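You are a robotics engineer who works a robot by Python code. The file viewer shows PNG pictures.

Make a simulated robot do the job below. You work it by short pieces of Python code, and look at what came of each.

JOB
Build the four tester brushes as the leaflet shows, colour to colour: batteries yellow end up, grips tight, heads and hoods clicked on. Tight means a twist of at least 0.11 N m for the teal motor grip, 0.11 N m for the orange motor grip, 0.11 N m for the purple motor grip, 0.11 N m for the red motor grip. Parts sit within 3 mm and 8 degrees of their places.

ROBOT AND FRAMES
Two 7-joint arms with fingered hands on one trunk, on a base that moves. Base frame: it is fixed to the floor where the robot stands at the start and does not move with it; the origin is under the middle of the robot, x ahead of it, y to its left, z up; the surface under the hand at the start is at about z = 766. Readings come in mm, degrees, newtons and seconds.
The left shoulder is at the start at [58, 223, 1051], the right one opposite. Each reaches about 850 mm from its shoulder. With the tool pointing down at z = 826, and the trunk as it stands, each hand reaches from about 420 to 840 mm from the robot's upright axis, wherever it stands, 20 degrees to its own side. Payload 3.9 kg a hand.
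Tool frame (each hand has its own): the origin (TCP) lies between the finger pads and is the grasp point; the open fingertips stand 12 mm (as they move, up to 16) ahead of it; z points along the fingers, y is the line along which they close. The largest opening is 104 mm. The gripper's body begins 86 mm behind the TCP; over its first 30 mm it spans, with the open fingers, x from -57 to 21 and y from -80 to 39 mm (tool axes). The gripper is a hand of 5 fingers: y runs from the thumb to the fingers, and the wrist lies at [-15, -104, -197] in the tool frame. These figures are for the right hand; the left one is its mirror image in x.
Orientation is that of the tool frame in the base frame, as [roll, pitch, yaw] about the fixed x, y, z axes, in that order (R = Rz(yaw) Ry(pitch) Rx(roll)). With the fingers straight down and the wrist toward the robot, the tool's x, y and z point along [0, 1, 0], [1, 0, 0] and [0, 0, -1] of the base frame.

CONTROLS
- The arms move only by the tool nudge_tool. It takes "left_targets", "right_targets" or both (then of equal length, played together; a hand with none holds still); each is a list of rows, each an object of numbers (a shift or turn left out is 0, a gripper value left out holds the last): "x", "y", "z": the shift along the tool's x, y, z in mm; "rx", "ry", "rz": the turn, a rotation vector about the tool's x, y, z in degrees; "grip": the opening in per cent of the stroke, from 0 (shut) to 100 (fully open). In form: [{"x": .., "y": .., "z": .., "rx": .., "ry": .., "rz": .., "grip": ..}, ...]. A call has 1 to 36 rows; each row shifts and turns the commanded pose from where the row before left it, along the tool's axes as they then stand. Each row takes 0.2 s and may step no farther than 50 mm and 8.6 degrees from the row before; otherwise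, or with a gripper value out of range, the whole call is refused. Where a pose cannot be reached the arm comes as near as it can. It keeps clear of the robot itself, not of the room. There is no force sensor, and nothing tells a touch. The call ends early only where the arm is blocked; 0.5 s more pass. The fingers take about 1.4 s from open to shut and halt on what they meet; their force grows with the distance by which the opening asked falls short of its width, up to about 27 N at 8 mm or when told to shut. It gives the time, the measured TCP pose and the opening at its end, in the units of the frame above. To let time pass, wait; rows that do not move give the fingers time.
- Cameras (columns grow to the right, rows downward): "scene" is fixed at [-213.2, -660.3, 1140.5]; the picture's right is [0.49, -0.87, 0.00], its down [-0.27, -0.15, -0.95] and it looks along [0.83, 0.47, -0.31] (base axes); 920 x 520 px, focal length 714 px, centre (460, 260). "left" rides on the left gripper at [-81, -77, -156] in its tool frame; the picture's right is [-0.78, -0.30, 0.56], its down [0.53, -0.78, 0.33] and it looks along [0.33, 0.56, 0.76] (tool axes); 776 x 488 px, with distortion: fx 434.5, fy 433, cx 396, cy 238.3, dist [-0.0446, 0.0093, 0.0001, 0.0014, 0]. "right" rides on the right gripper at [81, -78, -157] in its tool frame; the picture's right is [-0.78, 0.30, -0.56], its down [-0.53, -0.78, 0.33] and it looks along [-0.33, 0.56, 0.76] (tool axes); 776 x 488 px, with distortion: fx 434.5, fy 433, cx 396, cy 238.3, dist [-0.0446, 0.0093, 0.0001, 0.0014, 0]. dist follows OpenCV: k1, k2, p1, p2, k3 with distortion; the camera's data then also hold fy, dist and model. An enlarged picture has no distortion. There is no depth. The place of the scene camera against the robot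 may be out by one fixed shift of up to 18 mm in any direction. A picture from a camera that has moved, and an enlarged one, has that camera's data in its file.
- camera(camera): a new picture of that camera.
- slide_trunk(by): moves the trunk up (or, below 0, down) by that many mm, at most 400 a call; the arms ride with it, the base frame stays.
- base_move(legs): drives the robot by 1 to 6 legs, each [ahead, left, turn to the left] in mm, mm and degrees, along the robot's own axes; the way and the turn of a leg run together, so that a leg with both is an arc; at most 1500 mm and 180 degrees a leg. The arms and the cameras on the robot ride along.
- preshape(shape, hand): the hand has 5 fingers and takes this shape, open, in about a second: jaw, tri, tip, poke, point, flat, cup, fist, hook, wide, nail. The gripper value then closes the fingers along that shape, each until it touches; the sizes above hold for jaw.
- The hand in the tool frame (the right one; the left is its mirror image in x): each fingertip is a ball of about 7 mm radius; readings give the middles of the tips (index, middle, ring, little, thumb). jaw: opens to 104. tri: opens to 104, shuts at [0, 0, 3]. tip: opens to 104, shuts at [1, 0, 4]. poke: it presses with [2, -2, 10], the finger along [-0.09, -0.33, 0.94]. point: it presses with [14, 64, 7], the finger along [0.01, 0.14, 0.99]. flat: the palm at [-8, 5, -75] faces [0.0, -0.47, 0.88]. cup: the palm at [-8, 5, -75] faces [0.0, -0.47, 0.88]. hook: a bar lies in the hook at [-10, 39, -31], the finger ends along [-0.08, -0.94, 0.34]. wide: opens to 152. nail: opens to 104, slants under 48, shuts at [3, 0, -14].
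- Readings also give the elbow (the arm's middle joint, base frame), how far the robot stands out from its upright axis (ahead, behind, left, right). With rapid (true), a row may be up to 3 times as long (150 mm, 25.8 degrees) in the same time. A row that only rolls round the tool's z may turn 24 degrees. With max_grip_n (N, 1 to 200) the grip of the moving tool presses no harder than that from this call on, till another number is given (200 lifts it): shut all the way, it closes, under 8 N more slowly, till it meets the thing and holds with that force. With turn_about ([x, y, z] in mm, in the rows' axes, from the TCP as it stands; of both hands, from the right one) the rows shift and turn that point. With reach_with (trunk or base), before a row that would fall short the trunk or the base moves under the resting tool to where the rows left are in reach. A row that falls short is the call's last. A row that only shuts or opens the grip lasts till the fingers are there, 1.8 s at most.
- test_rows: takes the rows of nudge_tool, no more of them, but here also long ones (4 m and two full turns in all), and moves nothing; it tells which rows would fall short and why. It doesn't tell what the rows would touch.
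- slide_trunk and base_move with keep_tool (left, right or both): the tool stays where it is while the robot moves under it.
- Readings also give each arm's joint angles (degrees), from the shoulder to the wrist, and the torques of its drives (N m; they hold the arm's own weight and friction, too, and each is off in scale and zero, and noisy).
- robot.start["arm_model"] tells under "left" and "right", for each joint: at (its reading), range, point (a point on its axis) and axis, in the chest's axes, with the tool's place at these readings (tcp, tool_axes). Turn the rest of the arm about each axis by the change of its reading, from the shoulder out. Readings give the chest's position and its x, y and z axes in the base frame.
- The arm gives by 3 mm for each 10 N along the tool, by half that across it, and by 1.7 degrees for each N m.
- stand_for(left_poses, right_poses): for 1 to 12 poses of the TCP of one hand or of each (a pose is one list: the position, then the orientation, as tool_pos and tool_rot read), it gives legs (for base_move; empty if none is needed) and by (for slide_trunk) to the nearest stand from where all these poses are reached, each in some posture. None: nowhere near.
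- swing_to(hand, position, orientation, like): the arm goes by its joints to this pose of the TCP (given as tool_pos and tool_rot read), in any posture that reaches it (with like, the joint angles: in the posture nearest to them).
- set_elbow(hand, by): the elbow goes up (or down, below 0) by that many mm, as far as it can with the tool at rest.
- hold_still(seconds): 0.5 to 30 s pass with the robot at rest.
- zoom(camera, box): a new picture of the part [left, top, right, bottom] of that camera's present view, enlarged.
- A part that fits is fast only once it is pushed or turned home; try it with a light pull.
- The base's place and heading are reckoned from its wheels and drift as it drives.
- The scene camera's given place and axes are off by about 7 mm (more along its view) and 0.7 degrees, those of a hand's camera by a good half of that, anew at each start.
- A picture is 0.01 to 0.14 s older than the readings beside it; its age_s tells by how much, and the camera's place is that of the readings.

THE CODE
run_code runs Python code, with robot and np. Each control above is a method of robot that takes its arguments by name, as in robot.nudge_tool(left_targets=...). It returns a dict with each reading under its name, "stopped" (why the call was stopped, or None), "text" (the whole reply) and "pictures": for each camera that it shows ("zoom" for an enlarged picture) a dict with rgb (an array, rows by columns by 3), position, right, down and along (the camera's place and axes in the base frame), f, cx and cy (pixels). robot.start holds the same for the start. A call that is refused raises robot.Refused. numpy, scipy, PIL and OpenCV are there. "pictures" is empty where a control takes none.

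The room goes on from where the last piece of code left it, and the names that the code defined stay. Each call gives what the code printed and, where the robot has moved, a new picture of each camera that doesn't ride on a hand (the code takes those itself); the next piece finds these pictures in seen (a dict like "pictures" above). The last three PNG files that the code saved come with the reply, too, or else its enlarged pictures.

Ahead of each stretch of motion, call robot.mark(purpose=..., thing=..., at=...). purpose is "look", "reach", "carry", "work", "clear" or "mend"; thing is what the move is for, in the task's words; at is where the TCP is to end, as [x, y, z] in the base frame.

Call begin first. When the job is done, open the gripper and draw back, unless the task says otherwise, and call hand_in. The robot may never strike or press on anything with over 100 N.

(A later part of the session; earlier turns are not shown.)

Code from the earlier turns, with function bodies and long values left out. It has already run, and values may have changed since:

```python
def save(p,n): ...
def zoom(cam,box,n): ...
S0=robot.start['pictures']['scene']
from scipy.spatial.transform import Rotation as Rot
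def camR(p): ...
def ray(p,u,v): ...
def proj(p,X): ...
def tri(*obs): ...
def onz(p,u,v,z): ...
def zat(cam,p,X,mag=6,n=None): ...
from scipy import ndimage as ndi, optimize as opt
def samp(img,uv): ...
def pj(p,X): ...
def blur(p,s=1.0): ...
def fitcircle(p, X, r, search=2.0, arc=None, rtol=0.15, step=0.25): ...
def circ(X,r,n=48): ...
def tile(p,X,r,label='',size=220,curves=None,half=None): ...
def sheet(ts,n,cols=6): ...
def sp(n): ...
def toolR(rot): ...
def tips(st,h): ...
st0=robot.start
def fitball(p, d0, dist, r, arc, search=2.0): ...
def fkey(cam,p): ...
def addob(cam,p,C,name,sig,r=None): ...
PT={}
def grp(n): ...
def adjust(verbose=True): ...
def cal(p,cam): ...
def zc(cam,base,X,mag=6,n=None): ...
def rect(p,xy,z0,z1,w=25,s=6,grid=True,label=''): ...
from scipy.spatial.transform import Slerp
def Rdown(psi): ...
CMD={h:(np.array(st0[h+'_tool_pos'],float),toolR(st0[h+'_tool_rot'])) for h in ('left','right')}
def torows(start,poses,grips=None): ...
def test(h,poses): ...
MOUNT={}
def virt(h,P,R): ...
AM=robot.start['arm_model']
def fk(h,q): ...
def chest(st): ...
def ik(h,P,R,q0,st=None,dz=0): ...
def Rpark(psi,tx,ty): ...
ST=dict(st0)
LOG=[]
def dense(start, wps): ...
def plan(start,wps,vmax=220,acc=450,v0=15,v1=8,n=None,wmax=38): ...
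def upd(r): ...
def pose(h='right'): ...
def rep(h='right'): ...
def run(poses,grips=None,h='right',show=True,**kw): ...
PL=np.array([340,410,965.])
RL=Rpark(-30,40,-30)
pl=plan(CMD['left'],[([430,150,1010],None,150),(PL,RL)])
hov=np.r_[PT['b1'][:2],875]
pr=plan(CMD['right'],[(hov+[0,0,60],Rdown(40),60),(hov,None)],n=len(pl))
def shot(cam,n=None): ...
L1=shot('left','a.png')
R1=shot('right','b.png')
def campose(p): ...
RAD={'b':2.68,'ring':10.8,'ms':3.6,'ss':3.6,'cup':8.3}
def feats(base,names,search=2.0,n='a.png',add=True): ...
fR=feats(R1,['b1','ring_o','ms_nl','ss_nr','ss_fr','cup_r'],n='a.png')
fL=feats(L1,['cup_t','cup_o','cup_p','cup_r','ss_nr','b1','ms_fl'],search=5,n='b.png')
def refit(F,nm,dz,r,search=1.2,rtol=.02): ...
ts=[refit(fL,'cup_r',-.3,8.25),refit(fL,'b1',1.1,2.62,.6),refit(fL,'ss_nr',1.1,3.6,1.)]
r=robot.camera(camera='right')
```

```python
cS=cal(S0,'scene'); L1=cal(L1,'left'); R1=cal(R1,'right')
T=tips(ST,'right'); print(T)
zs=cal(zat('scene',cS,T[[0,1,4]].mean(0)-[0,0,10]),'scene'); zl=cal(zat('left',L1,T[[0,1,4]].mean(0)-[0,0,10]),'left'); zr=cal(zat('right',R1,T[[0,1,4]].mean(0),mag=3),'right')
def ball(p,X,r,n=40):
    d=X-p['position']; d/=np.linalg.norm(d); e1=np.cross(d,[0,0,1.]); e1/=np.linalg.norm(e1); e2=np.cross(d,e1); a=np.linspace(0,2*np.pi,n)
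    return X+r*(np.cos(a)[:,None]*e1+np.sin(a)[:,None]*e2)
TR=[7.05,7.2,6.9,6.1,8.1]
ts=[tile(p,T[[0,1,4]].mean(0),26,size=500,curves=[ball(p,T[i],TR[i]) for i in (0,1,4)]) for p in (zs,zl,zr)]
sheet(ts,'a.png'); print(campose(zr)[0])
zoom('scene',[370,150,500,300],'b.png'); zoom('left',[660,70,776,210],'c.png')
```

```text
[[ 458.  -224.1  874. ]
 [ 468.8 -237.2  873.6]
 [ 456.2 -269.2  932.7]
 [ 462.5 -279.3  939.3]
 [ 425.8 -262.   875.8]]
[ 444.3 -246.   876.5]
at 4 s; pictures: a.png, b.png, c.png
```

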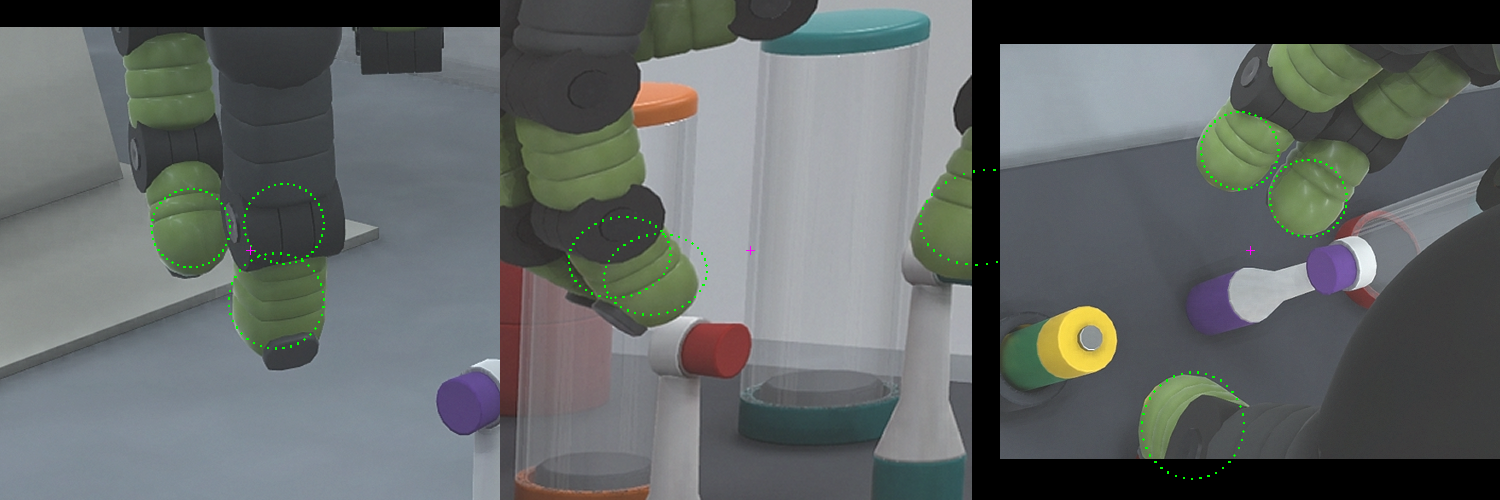

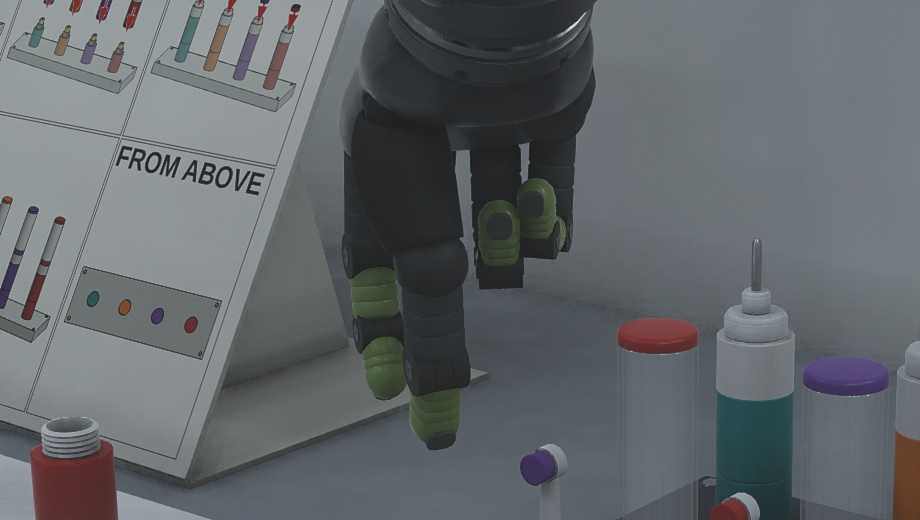

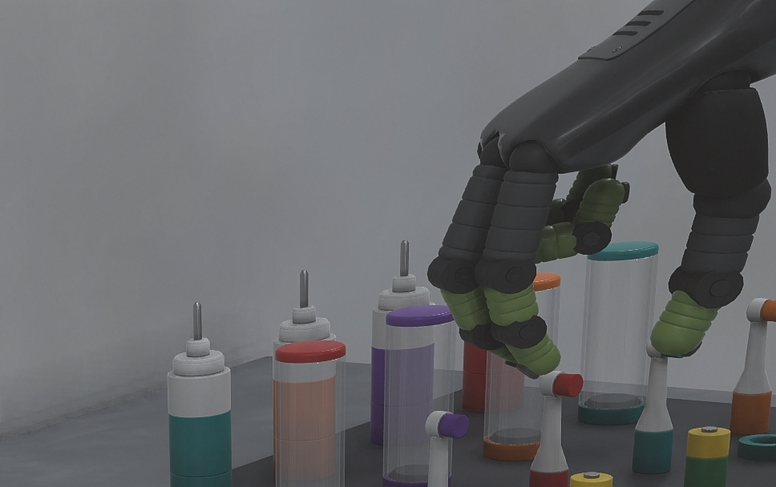

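```python
def go(wps,grips=None,h='right',show=True,kw={},**pk):
    return run(plan(CMD[h],wps,**pk),grips,h,show,**kw)
g=np.r_[PT['b1'][:2],813.]
robot.mark(purpose='reach',thing='first battery',at=g.tolist())
go([(g,Rdown(40))],vmax=120,acc=250)
def views(X,cams=('scene','left','right'),mag=(6,6,3)):
    out={}
    for c,m in zip(cams,mag):
        b=cal(S0,'scene') if c=='scene' else shot(c)
        out[c]=cal(zat(c,b,X,mag=m),c)
    return out
V=views(g-[0,0,8]); T=tips(ST,'right'); print(campose(V['right'])[0],ST['right_fingertips'])
sheet([tile(p,g-[0,0,8],26,size=500,curves=[ball(p,T[i],TR[i]) for i in (0,1,4)]+[circ(PT['b1'],2.68,12)]) for p in V.values()],'a.png')
```

```text
t 6.2 right [ 445.5 -245.9  815.2] [-179.7, 0.0, 130.0] err [-0.9  0.3  2.2] [-0.19, 0.23, 0.0] open 33.1 stop None
[ 444.3 -246.9  815.8] [[8.6, 24.0, 3.3], [-8.3, 23.8, 3.7], [-24.8, -6.7, -55.3], [-36.5, -8.4, -61.9], [0.3, -25.1, 1.7]]
at 6 s; pictures: scene, a.png
```

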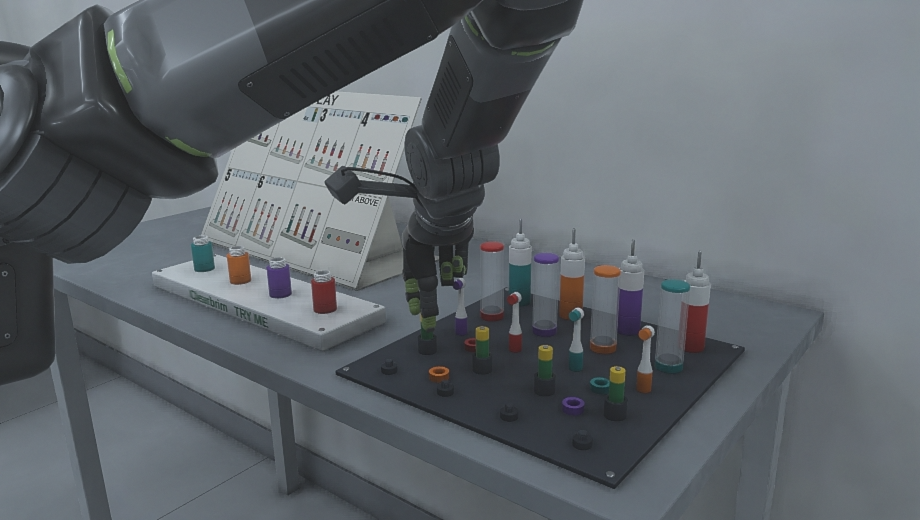

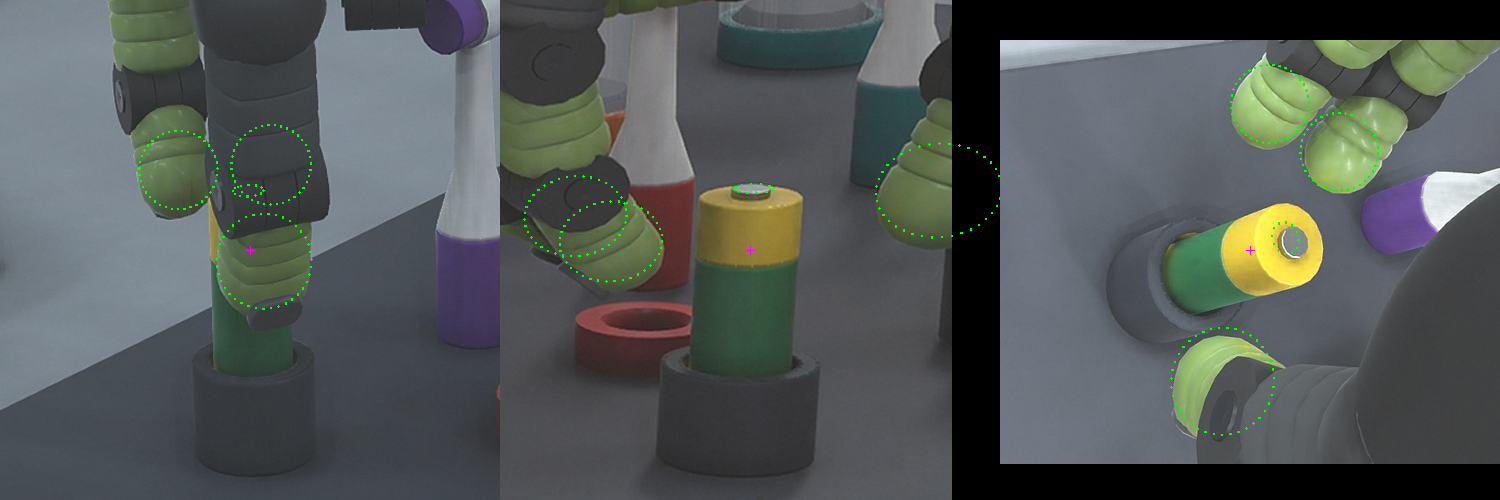

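```python
def grip(v,n=None,h='right'):
    kw={} if n is None else {'max_grip_n':n}
    r=upd(robot.nudge_tool(**{h+'_targets':[{'grip':v}]},**kw)); rep(h); print(r[h+'_fingertips']); return r
grip(0,12)
V=views(g-[0,0,8]); T=tips(ST,'right'); print(campose(V['right'])[0])
sheet([tile(p,g-[0,0,8],26,size=500,curves=[ball(p,T[i],TR[i]) for i in (0,1,4)]+[circ(PT['b1'],2.68,12)]) for p in V.values()],'a.png')
```

```text
t 8.2 right [ 446.2 -247.2  814.1] [-179.7, 0.0, 130.0] err [-0.2 -1.   1.1] [-0.19, 0.23, 0.0] open 4.5 stop None
[[9.7, 4.6, 4.1], [-9.3, 11.1, 4.0], [-24.3, -7.8, -61.3], [-36.1, -6.7, -67.6], [0.9, -10.9, 2.4]]
[ 444.2 -246.9  814.4]
at 8 s; pictures: scene, a.png
```

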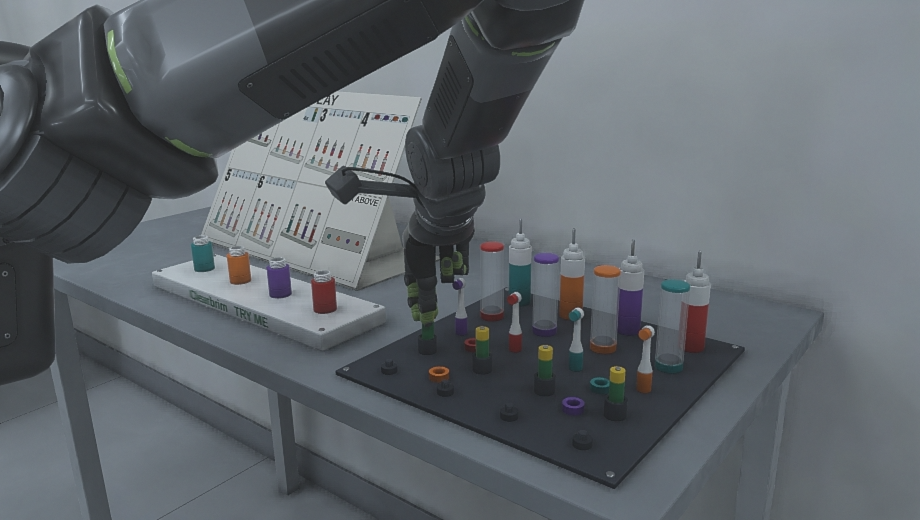

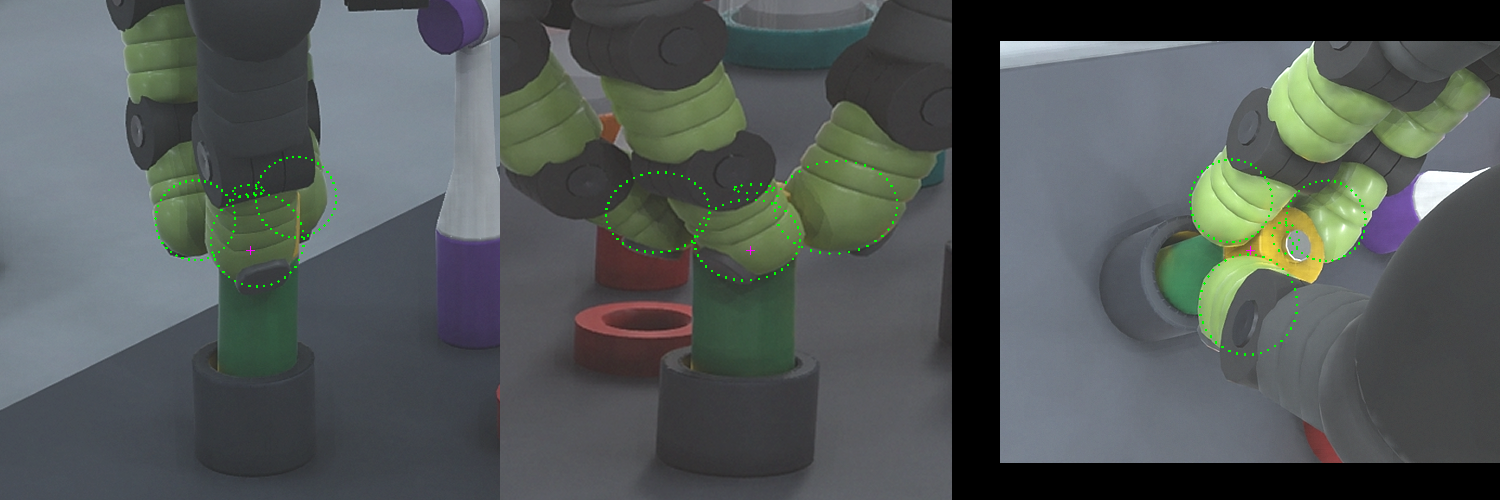

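```python
robot.mark(purpose='carry',thing='first battery to the teal base',at=[*PT['cup_t'][:2],885])
go([(g+[0,0,45],None)],vmax=100,acc=200,v0=10)
print(ST['right_fingertips'])
X=g+[0,0,25]; V=views(X); T=tips(ST,'right'); print(campose(V['right'])[0])
sheet([rect(V['scene'],g,795,875),rect(V['left'],g,795,875)],'a.png'); save(V['right'],'b.png')
```

```text
t 9.5 right [ 445.5 -244.7  859.3] [-179.7, 0.0, 130.0] err [-0.9  1.5  1.3] [-0.19, 0.23, 0.0] open 4.1 stop None
[[9.7, 4.6, 4.1], [-9.3, 11.1, 4.0], [-25.2, -4.9, -64.3], [-37.0, -4.4, -69.9], [0.2, -10.4, 2.8]]
[ 443.  -245.7  860.8]
at 10 s; pictures: scene, a.png, b.png
```

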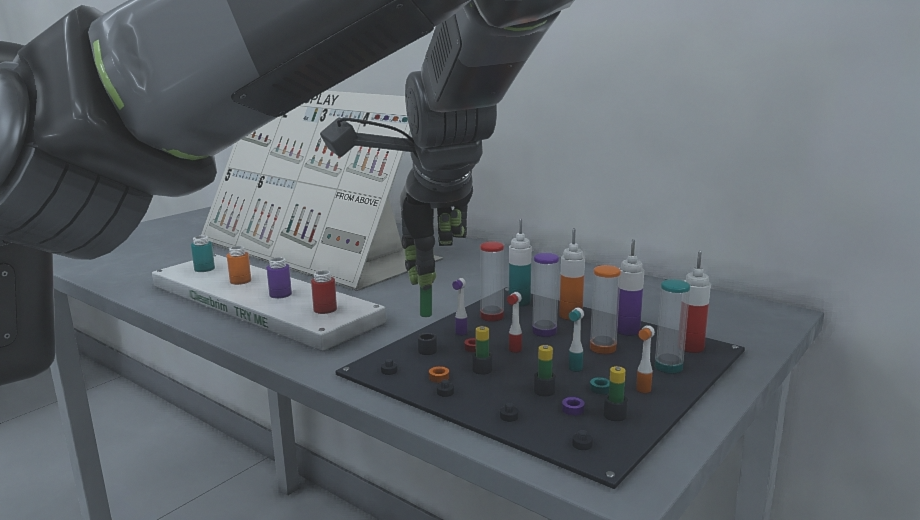

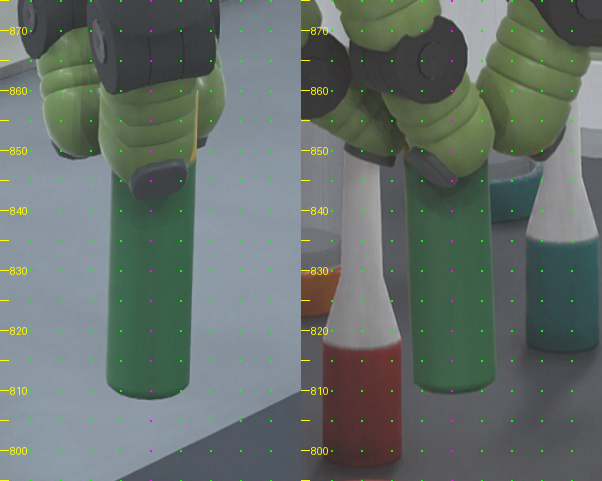

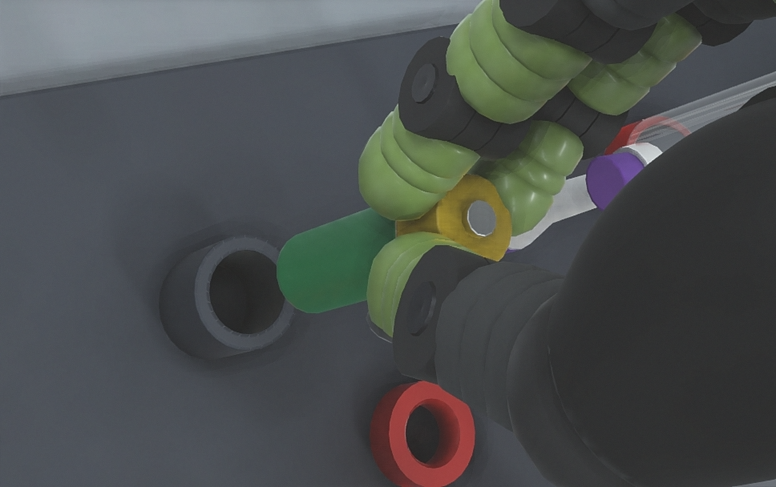

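```python
def axis1(p,xy,z0,z1,r,search=3,smax=5,rt=0.3,sides=(-1,1)):
    s=8; I,a,z,e=rect(p,xy,z0,z1,w=int(r+search+4),s=s,grid=False)
    I=ndi.gaussian_filter(I,(2,1.0,0)); G=np.sqrt(np.linalg.norm(np.gradient(I,axis=1),axis=-1)); zm=(z0+z1)/2
    rows=np.arange(0,len(z),4)
    def sc(Q):
        Q=np.atleast_2d(Q); t=0
        for sg in sides:
            col=(Q[:,:1]+np.tan(np.radians(Q[:,1:2]))*(z[rows]-zm)+sg*Q[:,2:3]-a[0])*s
            t=t+ndi.map_coordinates(G,[np.broadcast_to(rows,col.shape),col],order=1,mode='nearest').mean(1)
        return t/len(sides)
    Q=np.array(np.meshgrid(np.arange(-search,search+.01,.125),np.arange(-smax,smax+.01,.4) if smax else [0],np.arange(r-rt,r+rt+.01,.1))).reshape(3,-1).T
    q=Q[sc(Q).argmax()]
    Q=q+np.array(np.meshgrid(np.arange(-.15,.151,.025),np.arange(-.4,.41,.05) if smax else [0],np.arange(-.1,.11,.05) if rt else [0])).reshape(3,-1).T; v=sc(Q); q=Q[v.argmax()]
    A=[np.r_[xy[:2],zz]+e*(q[0]+np.tan(np.radians(q[1]))*(zz-zm)) for zz in (z0,z1)]
    n=np.cross(A[0]-p['position'],A[1]-p['position']); n/=np.linalg.norm(n)
    edges=[np.array([A[0]+(A[1]-A[0])*t+sg*q[2]*e for t in np.linspace(0,1,8)]) for sg in sides]
    return dict(n=n,d=n@p['position'],q=q,s=v.max(),edges=edges,e=e,p=p)
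def axisN(fs,z):
    A=np.array([f['n'][:2] for f in fs]); 
    def at(zz): return np.r_[np.linalg.lstsq(A,np.array([f['d']-f['n'][2]*zz for f in fs]),rcond=None)[0],zz]
    u=at(z+10)-at(z); return at(z),u/np.linalg.norm(u)
def axis(V,xy,z0,z1,r,zref,cams=('scene','left'),**k):
    fs=[axis1(V[c],xy,z0,z1,r,**k) for c in cams]; X,u=axisN(fs,zref)
    if np.linalg.norm(X[:2]-np.array(xy[:2]))>1.5:
        X0,_=axisN(fs,(z0+z1)/2); fs=[axis1(V[c],X0,z0,z1,r,**{**k,'search':1}) for c in cams]; X,u=axisN(fs,zref)
    return X,u,fs
def tilt(u): return np.round(np.degrees(u[:2]),2).tolist()
def align(u):
    w=np.cross(u,[0,0,1.]); return Rot.from_rotvec(w/max(np.linalg.norm(w),1e-9)*np.arcsin(np.linalg.norm(w))).as_matrix()
def endz(p,X,u,r,search=4,arc=(-60,60)):
    # height of the lower rim: near arc of the end circle
    img=blur(p,1.0); a0=np.arctan2(*(p['position']-X)[[1,0]]); a=a0+np.radians(np.linspace(*arc,25)); Ra=align(u).T
    e=np.c_[np.cos(a),np.sin(a),0*a]@Ra.T; ds=np.arange(-search,search+.01,.1)
    C=X+ds[:,None,None]*u+r*e[None]; g=np.sqrt(np.linalg.norm(samp(img,pj(p,C+.25*u))-samp(img,pj(p,C-.25*u)),axis=-1)).mean(1)
    return X[2]+ds[g.argmax()]
X,u,fs=axis(V,g,814,838,7.0,811); print(X,tilt(u),[(f['q'].round(2),round(f['s'],1)) for f in fs],[endz(V[c],X,u,6.9) for c in ('scene','left')])
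def target(Xpart,u,Xgoal,dpsi=0,cmd=None):
    P,R=cmd or CMD['right']; A=Rot.from_euler('z',dpsi,degrees=True).as_matrix()@align(u); return np.array(Xgoal)+A@(P-Xpart),A@R
X[2]=np.mean([endz(V[c],X,u,6.9) for c in ('scene','left')])
Pt,Rt=target(X,u,PT['cup_t']+[0,0,7]); print(Pt)
P0=CMD['right'][0]
pl=plan(CMD['right'],[(np.r_[P0[:2],Pt[2]+25],None,50),(Pt+[0,0,25],Rt,25),(Pt,None)])
print(len(pl),test('right',pl)['text'][:200])
```

```text
[ 445.7 -246.1  811. ] [2.59, -0.34] [(array([-0. ,  1.6,  7. ]), np.float32(4.3)), (array([-0.1, -2.3,  6.8]), np.float32(2.4))] [np.float64(811.4), np.float64(811.6)]
[501.2 179.9 887.3]
14 right hand would fall short: row 8, 9, 10, 11, 12, 13 (row 8: joint 1, 2 at its end (1 is at the shoulder); short by 12.0 mm and 0.0 degrees; another posture of the arm reaches the last pose; with rea
at 10 s; pictures: scene
```

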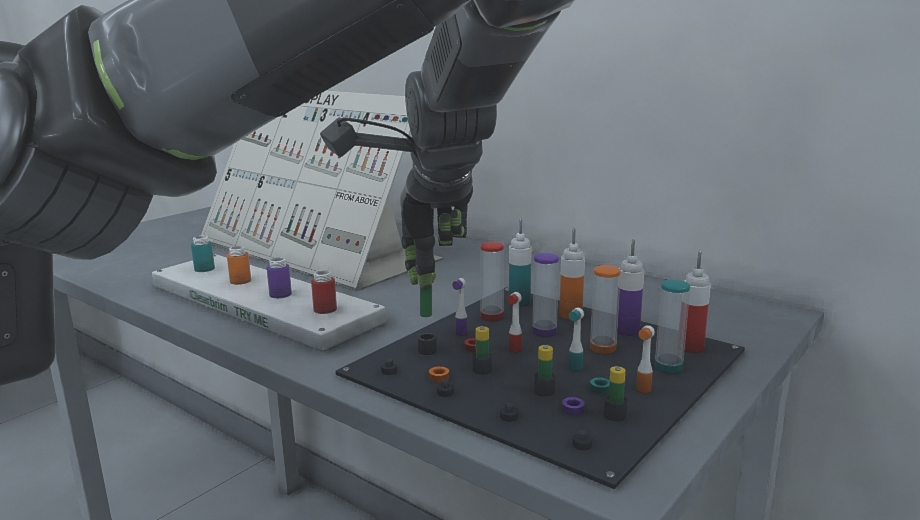

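```python
print(test('right',pl)['text'])
qn=np.array(ST['right_joint angles']); print(qn)
def ikel(h,P,R,q0,elz,dz=0):
    cp,cr=chest(ST); cp=cp+[0,0,dz]; lo,hi=np.array(AM[h]['range']).T
    def f(q):
        p,Rq,pts=fk(h,q); return np.r_[cp+cr@p-P,Rot.from_matrix((cr@Rq).T@R).as_rotvec(degrees=True)*4,0.05*((cp+cr@pts[3])[2]-elz)]
    s=opt.least_squares(f,np.clip(q0,lo+.1,hi-.1),bounds=(lo,hi)); pts=cp+fk(h,s.x)[2]@cr.T
    return s.x,np.linalg.norm(s.fun[:6]),pts
def segd(a,b,c,d):
    t=np.linspace(0,1,40)[:,None]; A=a+(b-a)*t; B=c+(d-c)*np.linspace(0,1,80)[:,None]; return np.linalg.norm(A[:,None]-B[None],axis=-1).min()
for nm,P,psi in (('teal',Pt,40),('red',np.r_[PT['cup_r'][:2],887],40),('b2',np.r_[PT['b2'][:2],813],40),('b4',np.r_[PT['b4'][:2],813],40),('gr',np.array([597,-514,838]),40)):
    q=np.array([85,-5,-66,84,47,-84,39.]) if nm=='teal' else np.array([74,39,-52,123,63,-86,31.])
    for elz in (950,1030,1110,1170,1230):
        q,e,pts=ikel('right',P,Rdown(psi),q,elz); tgt=P-[0,0,45]
        print(nm,q.round(),round(e,1),pts[3].round(),'view clearance',round(segd(pts[1],pts[3],cS['position'],tgt)),round(segd(pts[3],pts[5],cS['position'],tgt)))
```

```text
right hand would fall short: row 8, 9, 10, 11, 12, 13 (row 8: joint 1, 2 at its end (1 is at the shoulder); short by 12.0 mm and 0.0 degrees; another posture of the arm reaches the last pose; with reach_with the robot looks for a place from which the rows are in reach)
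right fingertips at the last pose, as now bent (base frame): [[498.0, 190.0, 883.0], [515.0, 181.0, 884.0], [510.0, 159.0, 953.0], [517.0, 149.0, 958.0], [492.0, 173.0, 884.0]]
[-20.4 123.3  17.3 123.8 101.6 -24.4   7.1]
teal [ 80.  -7. -60.  84.  42. -88.  34.] 0.0 [ 364. -162.  950.] view clearance 36 106
teal [ 95.  -1. -79.  84.  58. -74.  46.] 0.0 [ 383. -193. 1030.] view clearance 64 162
teal [111.  -1. -97.  84.  73. -59.  53.] 0.0 [ 379. -196. 1110.] view clearance 83 199
teal [ 122.   -4. -111.   84.   84.  -46.   56.] 0.0 [ 360. -181. 1170.] view clearance 93 208
teal [ 136.  -11. -128.   84.  104.  -29.   55.] 0.0 [ 319. -140. 1230.] view clearance 98 208
red [ 74.  40. -53. 123.  64. -85.  30.] 0.0 [ 297. -420.  950.] view clearance 33 120
red [ 93.  47. -76. 123.  70. -70.  37.] 0.0 [ 293. -447. 1030.] view clearance 71 158
red [ 115.   48. -101.  123.   75.  -55.   42.] 0.0 [ 285. -448. 1110.] view clearance 106 189
red [ 130.   44. -119.  123.   78.  -43.   46.] 0.0 [ 276. -433. 1170.] view clearance 130 198
red [ 143.   36. -136.  123.   81.  -30.   50.] 0.0 [ 265. -400. 1230.] view clearance 153 198
b2 [ 19.  71.  -6. 118.  83. -66. -12.] 0.0 [  94. -530.  950.] view clearance 5 27
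b2 [ 55.  85. -51. 118.  91. -50. -11.] 0.0 [  96. -545. 1030.] view clearance 61 67
b2 [ 146.   83. -147.  118.   96.  -41.  -12.] 0.1 [ 102. -544. 1074.] view clearance 99 104
b2 [ 146.   83. -147.  118.   96.  -41.  -12.] 0.4 [ 103. -544. 1075.] view clearance 99 105
b2 [ 146.   83. -147.  118.   96.  -41.  -12.] 0.6 [ 103. -544. 1075.] view clearance 100 105
b4 [ -9.  70.  30.  98.  97. -75. -43.] 0.0 [  41. -532.  950.] view clearance 56 33
b4 [-55.  82.  61.  98. 112. -59. -47.] 0.0 [  35. -547. 1030.] view clearance 56 56
b4 [-66.  83.  70.  98. 114. -57. -48.] 0.1 [  36. -547. 1039.] view clearance 62 62
b4 [-66.  83.  70.  98. 114. -57. -48.] 0.1 [  36. -547. 1039.] view clearance 62 62
b4 [-66.  83.  70.  98. 114. -57. -48.] 0.2 [  36. -547. 1039.] view clearance 62 62
gr [ 71.  42.  -0.  44.  55. -95. -63.] 0.0 [ 280. -439.  950.] view clearance 132 106
gr [ 92.  59. -77.  44. 114. -72. -61.] 0.0 [ 241. -491. 1030.] view clearance 121 119
gr [ 119.   53. -144.   44.  164.  -60.  -75.] 0.0 [ 256. -475. 1105.] view clearance 189 177
gr [ 119.   53. -144.   44.  164.  -60.  -75.] 0.3 [ 256. -475. 1105.] view clearance 189 177
gr [ 120.   53. -144.   44.  164.  -60.  -75.] 0.5 [ 256. -475. 1106.] view clearance 189 178
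at 10 s; pictures: scene
```

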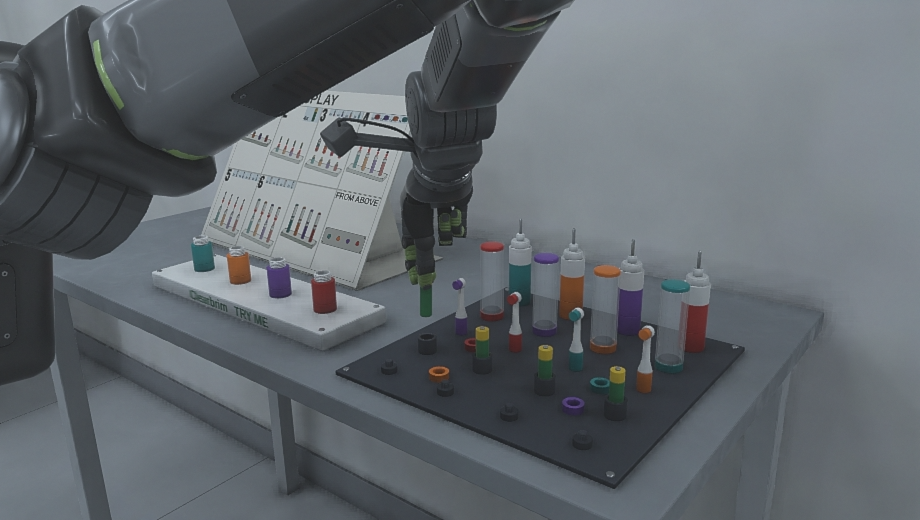

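```python
GR={'t':np.array([636,-277.]),'o':np.array([622.5,-356.]),'p':np.array([609,-435.]),'r':np.array([596,-514.])}
for dz in (100,150):
  print('dz',dz)
  for nm,P,psis in (('teal',np.r_[PT['cup_t'][:2],895],(-20,0,40,100,120)),('tealH',np.r_[PT['cup_t'][:2],1095],(40,)),('red',np.r_[PT['cup_r'][:2],895],(-30,40,130)),('redH',np.r_[PT['cup_r'][:2],1095],(40,)),('b2',np.r_[PT['b2'][:2],813],(40,)),('b4',np.r_[PT['b4'][:2],813],(40,-50)),('ring',np.r_[PT['ring_p'][:2],770],(0,)),('gr',np.r_[GR['r'],838],(40,-58)),('gp',np.r_[GR['p'],838],(40,))):
    for psi in psis:
        q=np.array([85,-5,-66,84,47,-84,39.]) if nm[:4]=='teal' else np.array([74,39,-52,100,63,-86,31.])
        q,e,pts=ikel('right',P,Rdown(psi),q,(1200 if nm[-1]=='H' else 1000)+dz,dz); tgt=P-[0,0,45]
        print(nm,psi,q.round(),round(e,1),pts[3].round(),'clr',round(segd(pts[1],pts[3],cS['position'],tgt)),round(segd(pts[3],pts[5],cS['position'],tgt)))
```

```text
dz 100
teal -20 [ 90. -18. -90.  67.  45. -99. 103.] 0.0 [ 357.  -99. 1100.] clr 155 180
teal 0 [ 91. -11. -90.  77.  44. -88.  89.] 0.0 [ 370. -137. 1100.] clr 152 185
teal 40 [ 91.  -1. -90.  83.  53. -64.  51.] 0.0 [ 380. -197. 1100.] clr 147 194
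teal 100 [ 91.  -4. -86.  59. 105. -61. -44.] 0.0 [ 378. -179. 1100.] clr 149 206
teal 120 [ 90. -12. -82.  41. 111. -76. -72.] 0.0 [ 369. -131. 1100.] clr 152 190
tealH 40 [127.  -2. -99.  78.  94. -58.  45.] 0.0 [ 347. -190. 1300.] clr 98 233
red -30 [  90.   27.  -91.  119.   48. -108.  117.] 0.0 [ 354. -350. 1100.] clr 164 188
red 40 [ 87.  48. -87. 122.  57. -59.  40.] 0.0 [ 286. -450. 1100.] clr 146 185
red 130 [ 89.  33. -84.  86. 118. -82. -81.] 0.0 [ 337. -383. 1100.] clr 158 210
redH 40 [ 138.   45. -109.  117.   99.  -54.   34.] 0.0 [ 254. -436. 1300.] clr 132 232
b2 40 [ 46.  80. -58. 113.  82. -37. -13.] 0.0 [ 108. -540. 1100.] clr 128 128
b4 40 [ 133.   93. -147.   93.  122.  -41.  -60.] 0.1 [  60. -548. 1133.] clr 146 146
b4 -50 [  4.  82. -17. 118.  34. -72.  93.] 0.0 [  71. -544. 1100.] clr 124 124
ring 0 [ 121.   93. -147.  113.   40.  -28.   51.] 0.1 [  56. -548. 1133.] clr 153 150
gr 40 [ 85.  55. -88.  37. 129. -61. -72.] 0.0 [ 253. -479. 1100.] clr 182 173
gr -58 [ 83.  59. -86.  73.  47. -70.  84.] 0.0 [ 237. -489. 1100.] clr 173 173
gp 40 [ 84.  57. -86.  56. 119. -53. -55.] 0.0 [ 244. -485. 1100.] clr 157 157
dz 150
teal -20 [  91.  -19. -101.   65.   50.  -90.  109.] 0.0 [ 355.  -93. 1150.] clr 204 218
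teal 0 [  91.  -12. -100.   75.   47.  -80.   95.] 0.0 [ 369. -131. 1150.] clr 201 213
teal 40 [  91.   -2. -100.   81.   53.  -55.   56.] 0.0 [ 380. -192. 1150.] clr 196 208
teal 100 [ 91.  -5. -98.  56. 115. -52. -50.] 0.0 [ 378. -172. 1150.] clr 197 239
teal 120 [ 91. -14. -99.  36. 128. -69. -80.] 0.0 [ 366. -121. 1150.] clr 201 230
tealH 40 [ 128.   -3. -108.   82.   94.  -49.   50.] 0.0 [ 346. -184. 1350.] clr 137 234
red -30 [  91.   26. -101.  116.   45. -100.  123.] 0.0 [ 356. -344. 1150.] clr 213 214
red 40 [ 88.  47. -98. 119.  49. -51.  46.] 0.0 [ 290. -445. 1150.] clr 194 199
red 130 [ 90.  32. -94.  84. 120. -74. -87.] 0.0 [ 340. -379. 1150.] clr 207 246
redH 40 [ 138.   43. -118.  120.   92.  -46.   39.] 0.0 [ 258. -432. 1350.] clr 176 233
b2 40 [ 63.  78. -85. 108.  81. -27. -13.] 0.0 [ 129. -536. 1150.] clr 182 176
b4 40 [  2.  83. -19.  88. 120. -39. -64.] 0.0 [  69. -544. 1150.] clr 165 163
b4 -50 [ 36.  82. -58. 113.  28. -65. 101.] 0.0 [  93. -542. 1150.] clr 176 176
ring 0 [  4.  83. -34. 107.  31. -25.  56.] 0.0 [  68. -544. 1150.] clr 174 150
gr 40 [  89.   49. -121.   28.  164.  -57.  -86.] 0.0 [ 280. -454. 1147.] clr 240 198
gr -58 [  86.   56. -100.   69.   50.  -61.   90.] 0.0 [ 251. -480. 1150.] clr 223 222
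gp 40 [  87.   53. -104.   50.  137.  -45.  -66.] 0.0 [ 261. -472. 1150.] clr 211 197
at 10 s; pictures: none, as the robot has not moved
```

```python
cp,cr=chest(ST)
for nm,Pe in (('teal',np.r_[Pt[:2],960]),('mid',np.array([465,-20,985.]))):
    qe,e,pts=ikel('right',Pe,Rt,np.array([85,-5,-66,84,47,-84,39.]),1130,130); print(nm,qe.round(),e)
    for t in np.linspace(0,1,11):
        p,R,pts=fk('right',qn+(qe-qn)*t); print((cp+[0,0,130]+cr@p).round(),np.round((cr@R)[:,2],2).tolist(),(cp+[0,0,130]+cr@pts[3]).round())
print('leaflet top right',tri((cS,422,97),(cal(L1,'left'),514,99)))
```

```text
teal [ 90.  -1. -84.  86.  51. -70.  49.] 4.899492061779975e-13
[ 444. -243.  992.] [-0.0, -0.0, -1.0] [ 166. -490. 1331.]
[ 458. -316.  994.] [0.03, 0.07, -1.0] [ 114. -525. 1287.]
[ 462. -357.  973.] [0.05, 0.17, -0.98] [  83. -544. 1225.]
[ 469. -359.  937.] [0.04, 0.3, -0.95] [  78. -547. 1156.]
[ 485. -320.  901.] [0.0, 0.42, -0.91] [  99. -533. 1089.]
[ 506. -248.  877.] [-0.07, 0.5, -0.86] [ 143. -503. 1038.]
[ 526. -154.  872.] [-0.15, 0.53, -0.84] [ 202. -458. 1008.]
[534. -54. 885.] [-0.22, 0.48, -0.85] [ 266. -403. 1005.]
[529.  41. 908.] [-0.23, 0.35, -0.91] [ 323. -338. 1029.]
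[516. 120. 934.] [-0.15, 0.18, -0.97] [ 363. -268. 1073.]
[501. 180. 960.] [0.05, -0.01, -1.0] [ 380. -197. 1130.]
mid [ 88.  35. -77. 120.  57. -73.  45.] 3.878233819288492e-13
[ 444. -243.  992.] [-0.0, -0.0, -1.0] [ 166. -490. 1331.]
[ 442. -296.  996.] [0.01, 0.02, -1.0] [ 121. -517. 1305.]
[ 435. -325.  988.] [0.01, 0.08, -1.0] [  89. -536. 1265.]
[ 432. -330.  972.] [-0.01, 0.16, -0.99] [  75. -546. 1217.]
[ 434. -311.  955.] [-0.02, 0.24, -0.97] [  79. -547. 1167.]
[ 442. -274.  942.] [-0.05, 0.3, -0.95] [ 102. -540. 1123.]
[ 452. -223.  938.] [-0.08, 0.32, -0.94] [ 140. -524. 1090.]
[ 460. -166.  943.] [-0.11, 0.3, -0.95] [ 188. -501. 1073.]
[ 465. -110.  954.] [-0.1, 0.24, -0.97] [ 241. -470. 1074.]
[465. -60. 969.] [-0.06, 0.13, -0.99] [ 291. -433. 1094.]
[465. -20. 985.] [0.05, -0.01, -1.0] [ 332. -392. 1130.]
leaflet top right (array([ 728.4,  -71.9, 1024.9]), [0.6, 0.6])
at 10 s; pictures: none, as the robot has not moved
```

```python
robot.mark(purpose='carry',thing='first battery to the teal base',at=Pt.tolist())
r=upd(robot.slide_trunk(by=130,keep_tool='left')); print(r['text'])
```

```text
clock: 12.2
left_tool_pos: [339.0, 413.5, 964.6]
left_tool_rot: [136.2, 27.5, 48.9]
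left_opening: 103.9
left_shape: jaw
left_fingertips: [[-6.4, 57.4, 3.2], [10.9, 58.7, 4.1], [27.7, 59.6, 0.9], [42.6, 57.4, -18.7], [-0.3, -59.6, 1.7]]
left_joint angles: [137.0, 120.5, -142.2, 98.0, 152.4, -55.7, -65.6]
left_joint torques: [0.33, -6.96, 5.4, 2.88, 1.15, -0.08, -0.09]
left_elbow: [-81.8, 512.9, 1065.2]
right_tool_pos: [445.6, -245.3, 988.6]
right_tool_rot: [179.9, 0.2, 130.0]
right_opening: 4.5
right_shape: tri
right_fingertips: [[7.7, 4.1, 4.1], [-9.3, 11.1, 4.0], [-25.2, -4.9, -64.3], [-37.0, -4.4, -69.9], [-0.9, -10.9, 2.5]]
right_joint angles: [-40.7, 122.8, 28.6, 115.7, 102.5, -26.8, 3.6]
right_joint torques: [10.89, 5.39, 6.67, -2.18, 0.01, 0.7, -0.04]
right_elbow: [158.2, -492.7, 1313.0]
trunk travel left (down, up): [-305.0, 86.0]
robot x, y, heading: [1.0, 3.1, -0.2]
stands out: [502.0, 366.0, 641.0, 573.0]
chest position: [-22.7, 1.3, 1189.2]
chest axes: [[0.9996, 0.0, -0.0288], [0.0, 1.0, -0.0006], [0.0288, 0.0006, 0.9996]]
at 12 s; pictures: scene
```

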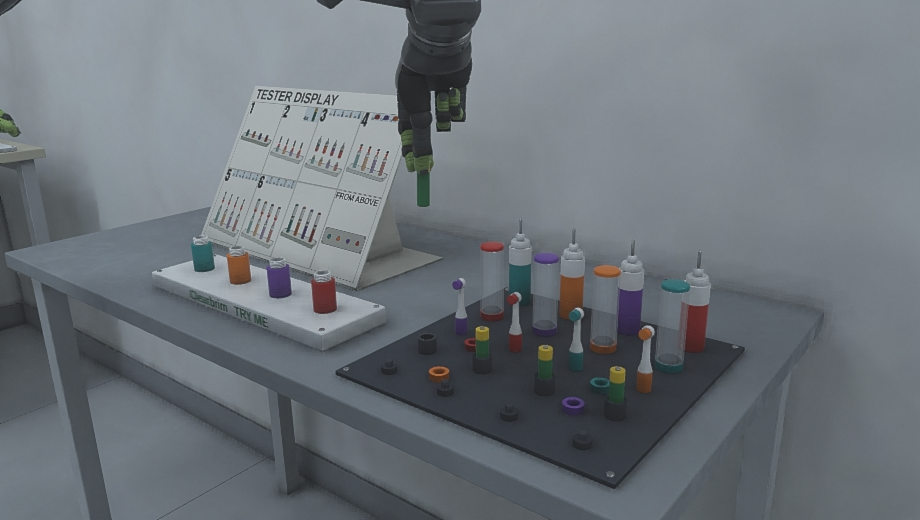

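```python
cp,cr=chest(ST); qn=np.array(ST['right_joint angles'])
Pe=np.array([465,-20,985.])
qe,e,pts=ikel('right',Pe,Rt,np.array([85,35,-66,114,47,-84,39.]),1150); print(qe.round(),e)
pp=np.array([cp+cr@fk('right',qn+(qe-qn)*t)[0] for t in np.linspace(0,1,11)]); print(pp.round())
for nm,P,psis in (('teal',np.r_[PT['cup_t'][:2],895],(-20,0,40,90,100,110)),('gr',np.r_[GR['r'],838],(40,-58)),('gp',np.r_[GR['p'],838],(40,)),('go',np.r_[GR['o'],838],(40,)),('gt',np.r_[GR['t'],838],(40,))):
    for psi in psis:
        q=np.array([85,-5,-66,84,47,-84,39.]) if nm[:4]=='teal' else np.array([74,39,-52,100,63,-86,31.])
        q,e,pts=ikel('right',P,Rdown(psi),q,1130); print(nm,psi,q.round(),round(e,1))
```

```text
[ 83.  34. -81. 111.  59. -66.  40.] 3.122171252414143e-13
[[ 443. -244.  990.]
 [ 440. -318.  999.]
 [ 428. -364.  992.]
 [ 419. -378.  973.]
 [ 419. -362.  950.]
 [ 428. -320.  932.]
 [ 442. -260.  926.]
 [ 455. -191.  931.]
 [ 462. -123.  946.]
 [ 464.  -64.  965.]
 [ 465.  -20.  985.]]
teal -20 [ 81. -21. -95.  55.  45. -89.  99.] 0.0
teal 0 [ 81. -13. -95.  66.  45. -79.  86.] 0.0
teal 40 [ 81.  -3. -94.  72.  56. -55.  45.] 0.0
teal 90 [ 81.  -7. -91.  49. 106. -54. -43.] 0.0
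teal 100 [ 81. -11. -89.  39. 113. -61. -60.] 0.0
teal 110 [ 80. -18. -84.  23. 113. -72. -76.] 0.0
gr 40 [ 71.  37. -42.   7.  91. -68. -84.] 13.6
gr -58 [ 77.  48. -95.  56.  52. -61.  82.] 0.0
gp 40 [  79.   42. -105.   30.  143.  -53.  -72.] 0.0
go 40 [ 79.  42. -98.  45. 127. -45. -55.] 0.0
gt 40 [ 80.  37. -99.  51. 117. -40. -41.] 0.0
at 12 s; pictures: none, as the robot has not moved
```

```python
def eul(R): return Rot.from_matrix(R).as_euler('xyz',degrees=True).tolist()
r=upd(robot.swing_to(hand='right',position=Pe.tolist(),orientation=eul(Rt),like=qe.tolist())); CMD['right']=(Pe.copy(),Rt.copy()); print(r['text']); rep()
X0=Pe+(PT['cup_t']+[0,0,7]-Pt)
V=views(X0+[0,0,15]); X,u,fs=axis(V,X0,X0[2]+3,X0[2]+27,7.0,X0[2]); X[2]=np.mean([endz(V[c],X,u,6.9) for c in ('scene','left')])
print(X0,X,tilt(u),[(f['q'].round(2),round(f['s'],1)) for f in fs])
def showfit(V,X,fs,r=22,n='a.png',extra=[]):
    sheet([tile(p,X,r,size=440,curves=[e for f in fs if f['p'] is p for e in f['edges']]+extra) for p in V.values()],n)
showfit(V,X+[0,0,15],fs)
```

```text
Traceback (most recent call last):
  File "code30", line 3, in <module>
    r=upd(robot.swing_to(hand='right',position=Pe.tolist(),orientation=eul(Rt),like=qe.tolist())); CMD['right']=(Pe.copy(),Rt.copy()); print(r['text']); rep()
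          ~~~~~~~~~~~~~~^^^^^^^^^^^^^^^^^^^^^^^^^^^^^^^^^^^^^^^^^^^^^^^^^^^^^^^^^^^^^^^^^^^^^^^^
Refused: it found no way there; nothing moved
at 12 s; pictures: scene
```

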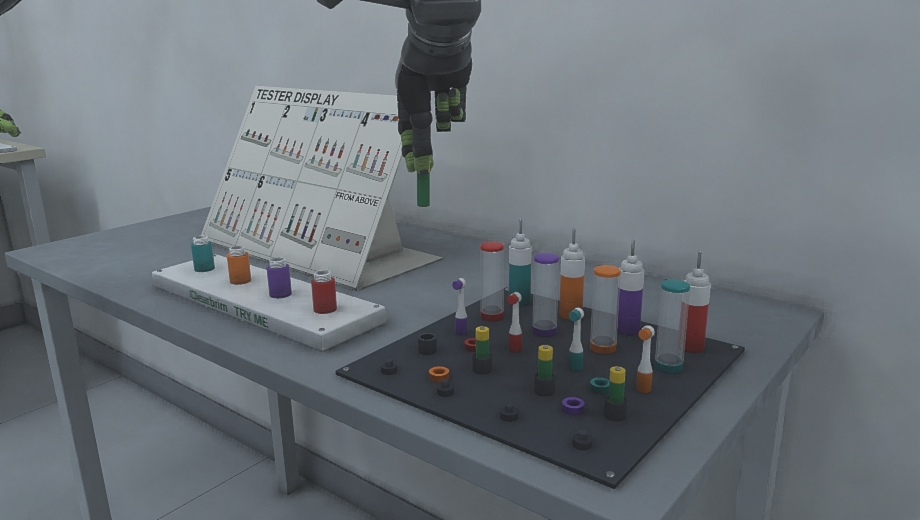

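```python
cand=[]
for y in (-150,-100,-50,0):
  for z in (940,955,970,985):
    for elz in (1080,1120,1160,1200,1240):
        Pe=np.array([460+0.16*(y+86),y,z]); qe,e,pts=ikel('right',Pe,Rt,np.array([85,35,-66,114,47,-84,39.]),elz)
        F=[fk('right',qn+(qe-qn)*t) for t in np.linspace(0,1,15)]; pp=np.array([cp+cr@f[0] for f in F])
        d=Pe-pp[0]; tt=np.clip((pp-pp[0])@d/(d@d),0,1); dev=np.linalg.norm(pp-pp[0]-tt[:,None]*d,axis=1).max()
        cand.append((y,z,elz,round(z-pp[:,2].min()),round(pp[:,2].min()),round(dev),qe.round()))
for c in cand:
    if c[3]<36 and c[4]>918: print(c)
```

```text
(-150, 940, 1120, 18, 922, 142, array([ 70.,  56., -74., 118.,  62., -58.,  24.]))
(-150, 940, 1160, 16, 924, 142, array([ 83.,  57., -90., 118.,  63., -51.,  28.]))
(-150, 940, 1200, 14, 926, 141, array([  96.,   56., -106.,  118.,   64.,  -44.,   33.]))
(-150, 940, 1240, 12, 928, 139, array([ 108.,   53., -121.,  118.,   64.,  -36.,   39.]))
(-150, 955, 1080, 26, 929, 138, array([ 58.,  52., -56., 119.,  61., -68.,  19.]))
(-150, 955, 1120, 23, 932, 139, array([ 69.,  56., -71., 119.,  63., -61.,  23.]))
(-150, 955, 1160, 20, 935, 140, array([ 83.,  57., -87., 119.,  65., -54.,  27.]))
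(-150, 955, 1200, 17, 938, 139, array([  96.,   56., -103.,  119.,   66.,  -46.,   32.]))
(-150, 955, 1240, 16, 939, 137, array([ 108.,   54., -118.,  119.,   67.,  -39.,   36.]))
(-150, 970, 1080, 31, 939, 136, array([ 58.,  51., -54., 119.,  62., -71.,  19.]))
(-150, 970, 1120, 27, 943, 136, array([ 69.,  55., -68., 119.,  65., -63.,  22.]))
(-150, 970, 1160, 24, 946, 137, array([ 82.,  57., -83., 119.,  67., -56.,  26.]))
(-150, 970, 1200, 22, 948, 136, array([  96.,   57., -100.,  119.,   69.,  -49.,   30.]))
(-150, 970, 1240, 20, 950, 135, array([ 108.,   55., -115.,  119.,   70.,  -41.,   34.]))
(-150, 985, 1120, 32, 953, 134, array([ 69.,  55., -65., 119.,  66., -66.,  22.]))
(-150, 985, 1160, 28, 957, 135, array([ 82.,  57., -80., 119.,  69., -59.,  25.]))
(-150, 985, 1200, 27, 958, 135, array([ 95.,  57., -96., 119.,  71., -51.,  29.]))
(-150, 985, 1240, 25, 960, 134, array([ 108.,   55., -112.,  119.,   73.,  -44.,   32.]))
(-100, 940, 1200, 20, 920, 138, array([  95.,   47., -105.,  116.,   60.,  -46.,   42.]))
(-100, 940, 1240, 16, 924, 135, array([ 105.,   44., -118.,  116.,   60.,  -39.,   48.]))
(-100, 955, 1120, 33, 922, 140, array([ 73.,  47., -75., 116.,  59., -63.,  30.]))
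(-100, 955, 1160, 29, 926, 138, array([ 84.,  48., -89., 116.,  61., -56.,  35.]))
(-100, 955, 1200, 25, 930, 135, array([  95.,   47., -102.,  116.,   63.,  -49.,   40.]))
(-100, 955, 1240, 20, 935, 133, array([ 105.,   45., -115.,  116.,   63.,  -42.,   45.]))
(-100, 970, 1160, 34, 936, 135, array([ 84.,  48., -85., 117.,  63., -58.,  34.]))
(-100, 970, 1200, 30, 940, 133, array([ 95.,  48., -99., 117.,  65., -51.,  38.]))
(-100, 970, 1240, 25, 945, 132, array([ 105.,   46., -112.,  117.,   66.,  -44.,   42.]))
(-100, 985, 1200, 35, 950, 132, array([ 95.,  48., -95., 117.,  67., -54.,  36.]))
(-100, 985, 1240, 31, 954, 130, array([ 105.,   47., -109.,  117.,   69.,  -46.,   40.]))
(-50, 955, 1200, 32, 923, 136, array([  95.,   38., -101.,  113.,   60.,  -51.,   46.]))
(-50, 955, 1240, 27, 928, 133, array([ 104.,   36., -112.,  113.,   61.,  -44.,   51.]))
(-50, 970, 1240, 33, 937, 131, array([ 104.,   37., -109.,  113.,   64.,  -46.,   48.]))
(0, 955, 1240, 35, 920, 135, array([ 103.,   27., -111.,  107.,   61.,  -46.,   55.]))
at 12 s; pictures: none, as the robot has not moved
```

```python
def eul(R): return Rot.from_matrix(R).as_euler('xyz',degrees=True).tolist()
def showfit(V,X,fs,r=22,n='a.png',extra=[]):
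    sheet([tile(p,X,r,size=440,curves=[e for f in fs if f['p'] is p for e in f['edges']]+extra) for p in V.values()],n)
Pe=np.array([458,-100,955.]); qe,e,pts=ikel('right',Pe,Rt,np.array([85,35,-66,114,47,-84,39.]),1160)
r=upd(robot.swing_to(hand='right',position=Pe.tolist(),orientation=eul(Rt),like=qe.tolist())); CMD['right']=(Pe.copy(),Rt.copy()); print(r['text']); rep()
X0=Pe+(PT['cup_t']+[0,0,7]-Pt)
V=views(X0+[0,0,15]); X,u,fs=axis(V,X0,X0[2]+3,X0[2]+27,7.0,X0[2]); X[2]=np.mean([endz(V[c],X,u,6.9) for c in ('scene','left')])
print(X0,X,tilt(u),[(f['q'].round(2),round(f['s'],1)) for f in fs])
showfit(V,X+[0,0,15],fs)
```

```text
clock: 17.4
left_tool_pos: [340.1, 413.3, 964.2]
left_tool_rot: [136.2, 27.5, 49.0]
left_opening: 103.9
left_shape: jaw
left_fingertips: [[-6.4, 57.4, 3.2], [10.9, 58.7, 4.1], [27.7, 59.6, 0.9], [42.6, 57.4, -18.7], [-0.3, -59.6, 1.7]]
left_joint angles: [137.0, 120.4, -142.5, 97.9, 152.6, -55.7, -65.9]
left_joint torques: [0.45, -6.51, 5.47, 2.68, 1.13, -0.13, -0.09]
left_elbow: [-79.8, 513.7, 1064.6]
right_tool_pos: [457.7, -99.2, 954.5]
right_tool_rot: [178.3, 1.9, 130.0]
right_opening: 5.3
right_shape: tri
right_fingertips: [[9.2, 4.5, 4.2], [-10.9, 10.0, 3.1], [-25.2, -4.9, -64.3], [-37.0, -4.4, -69.9], [1.6, -10.0, 2.1]]
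right_joint angles: [83.9, 47.9, -88.3, 116.6, 60.7, -56.2, 35.3]
right_joint torques: [12.93, 1.1, 7.83, 0.19, -0.35, 0.61, 0.01]
right_elbow: [253.2, -451.0, 1160.6]
trunk travel left (down, up): [-305.0, 86.0]
robot x, y, heading: [1.0, 3.1, -0.2]
stands out: [512.0, 365.0, 641.0, 515.0]
chest position: [-21.9, 1.0, 1190.0]
chest axes: [[0.9996, 0.0, -0.0283], [0.0, 1.0, -0.0012], [0.0283, 0.0012, 0.9996]]
t 17.4 right [457.7 -99.2 954.5] [178.3, 1.9, 130.0] err [-0.3  0.8 -0.5] [-0.02, 0.07, 0.03] open 5.3 stop None
[ 459.5 -100.1  908.5] [ 462.1 -102.1  907.5] [-2.47, 2.16] [(array([-0. , -3.2,  7. ]), np.float32(6.3)), (array([-0. ,  1.3,  7. ]), np.float32(4.5))]
at 17 s; pictures: scene, a.png
```

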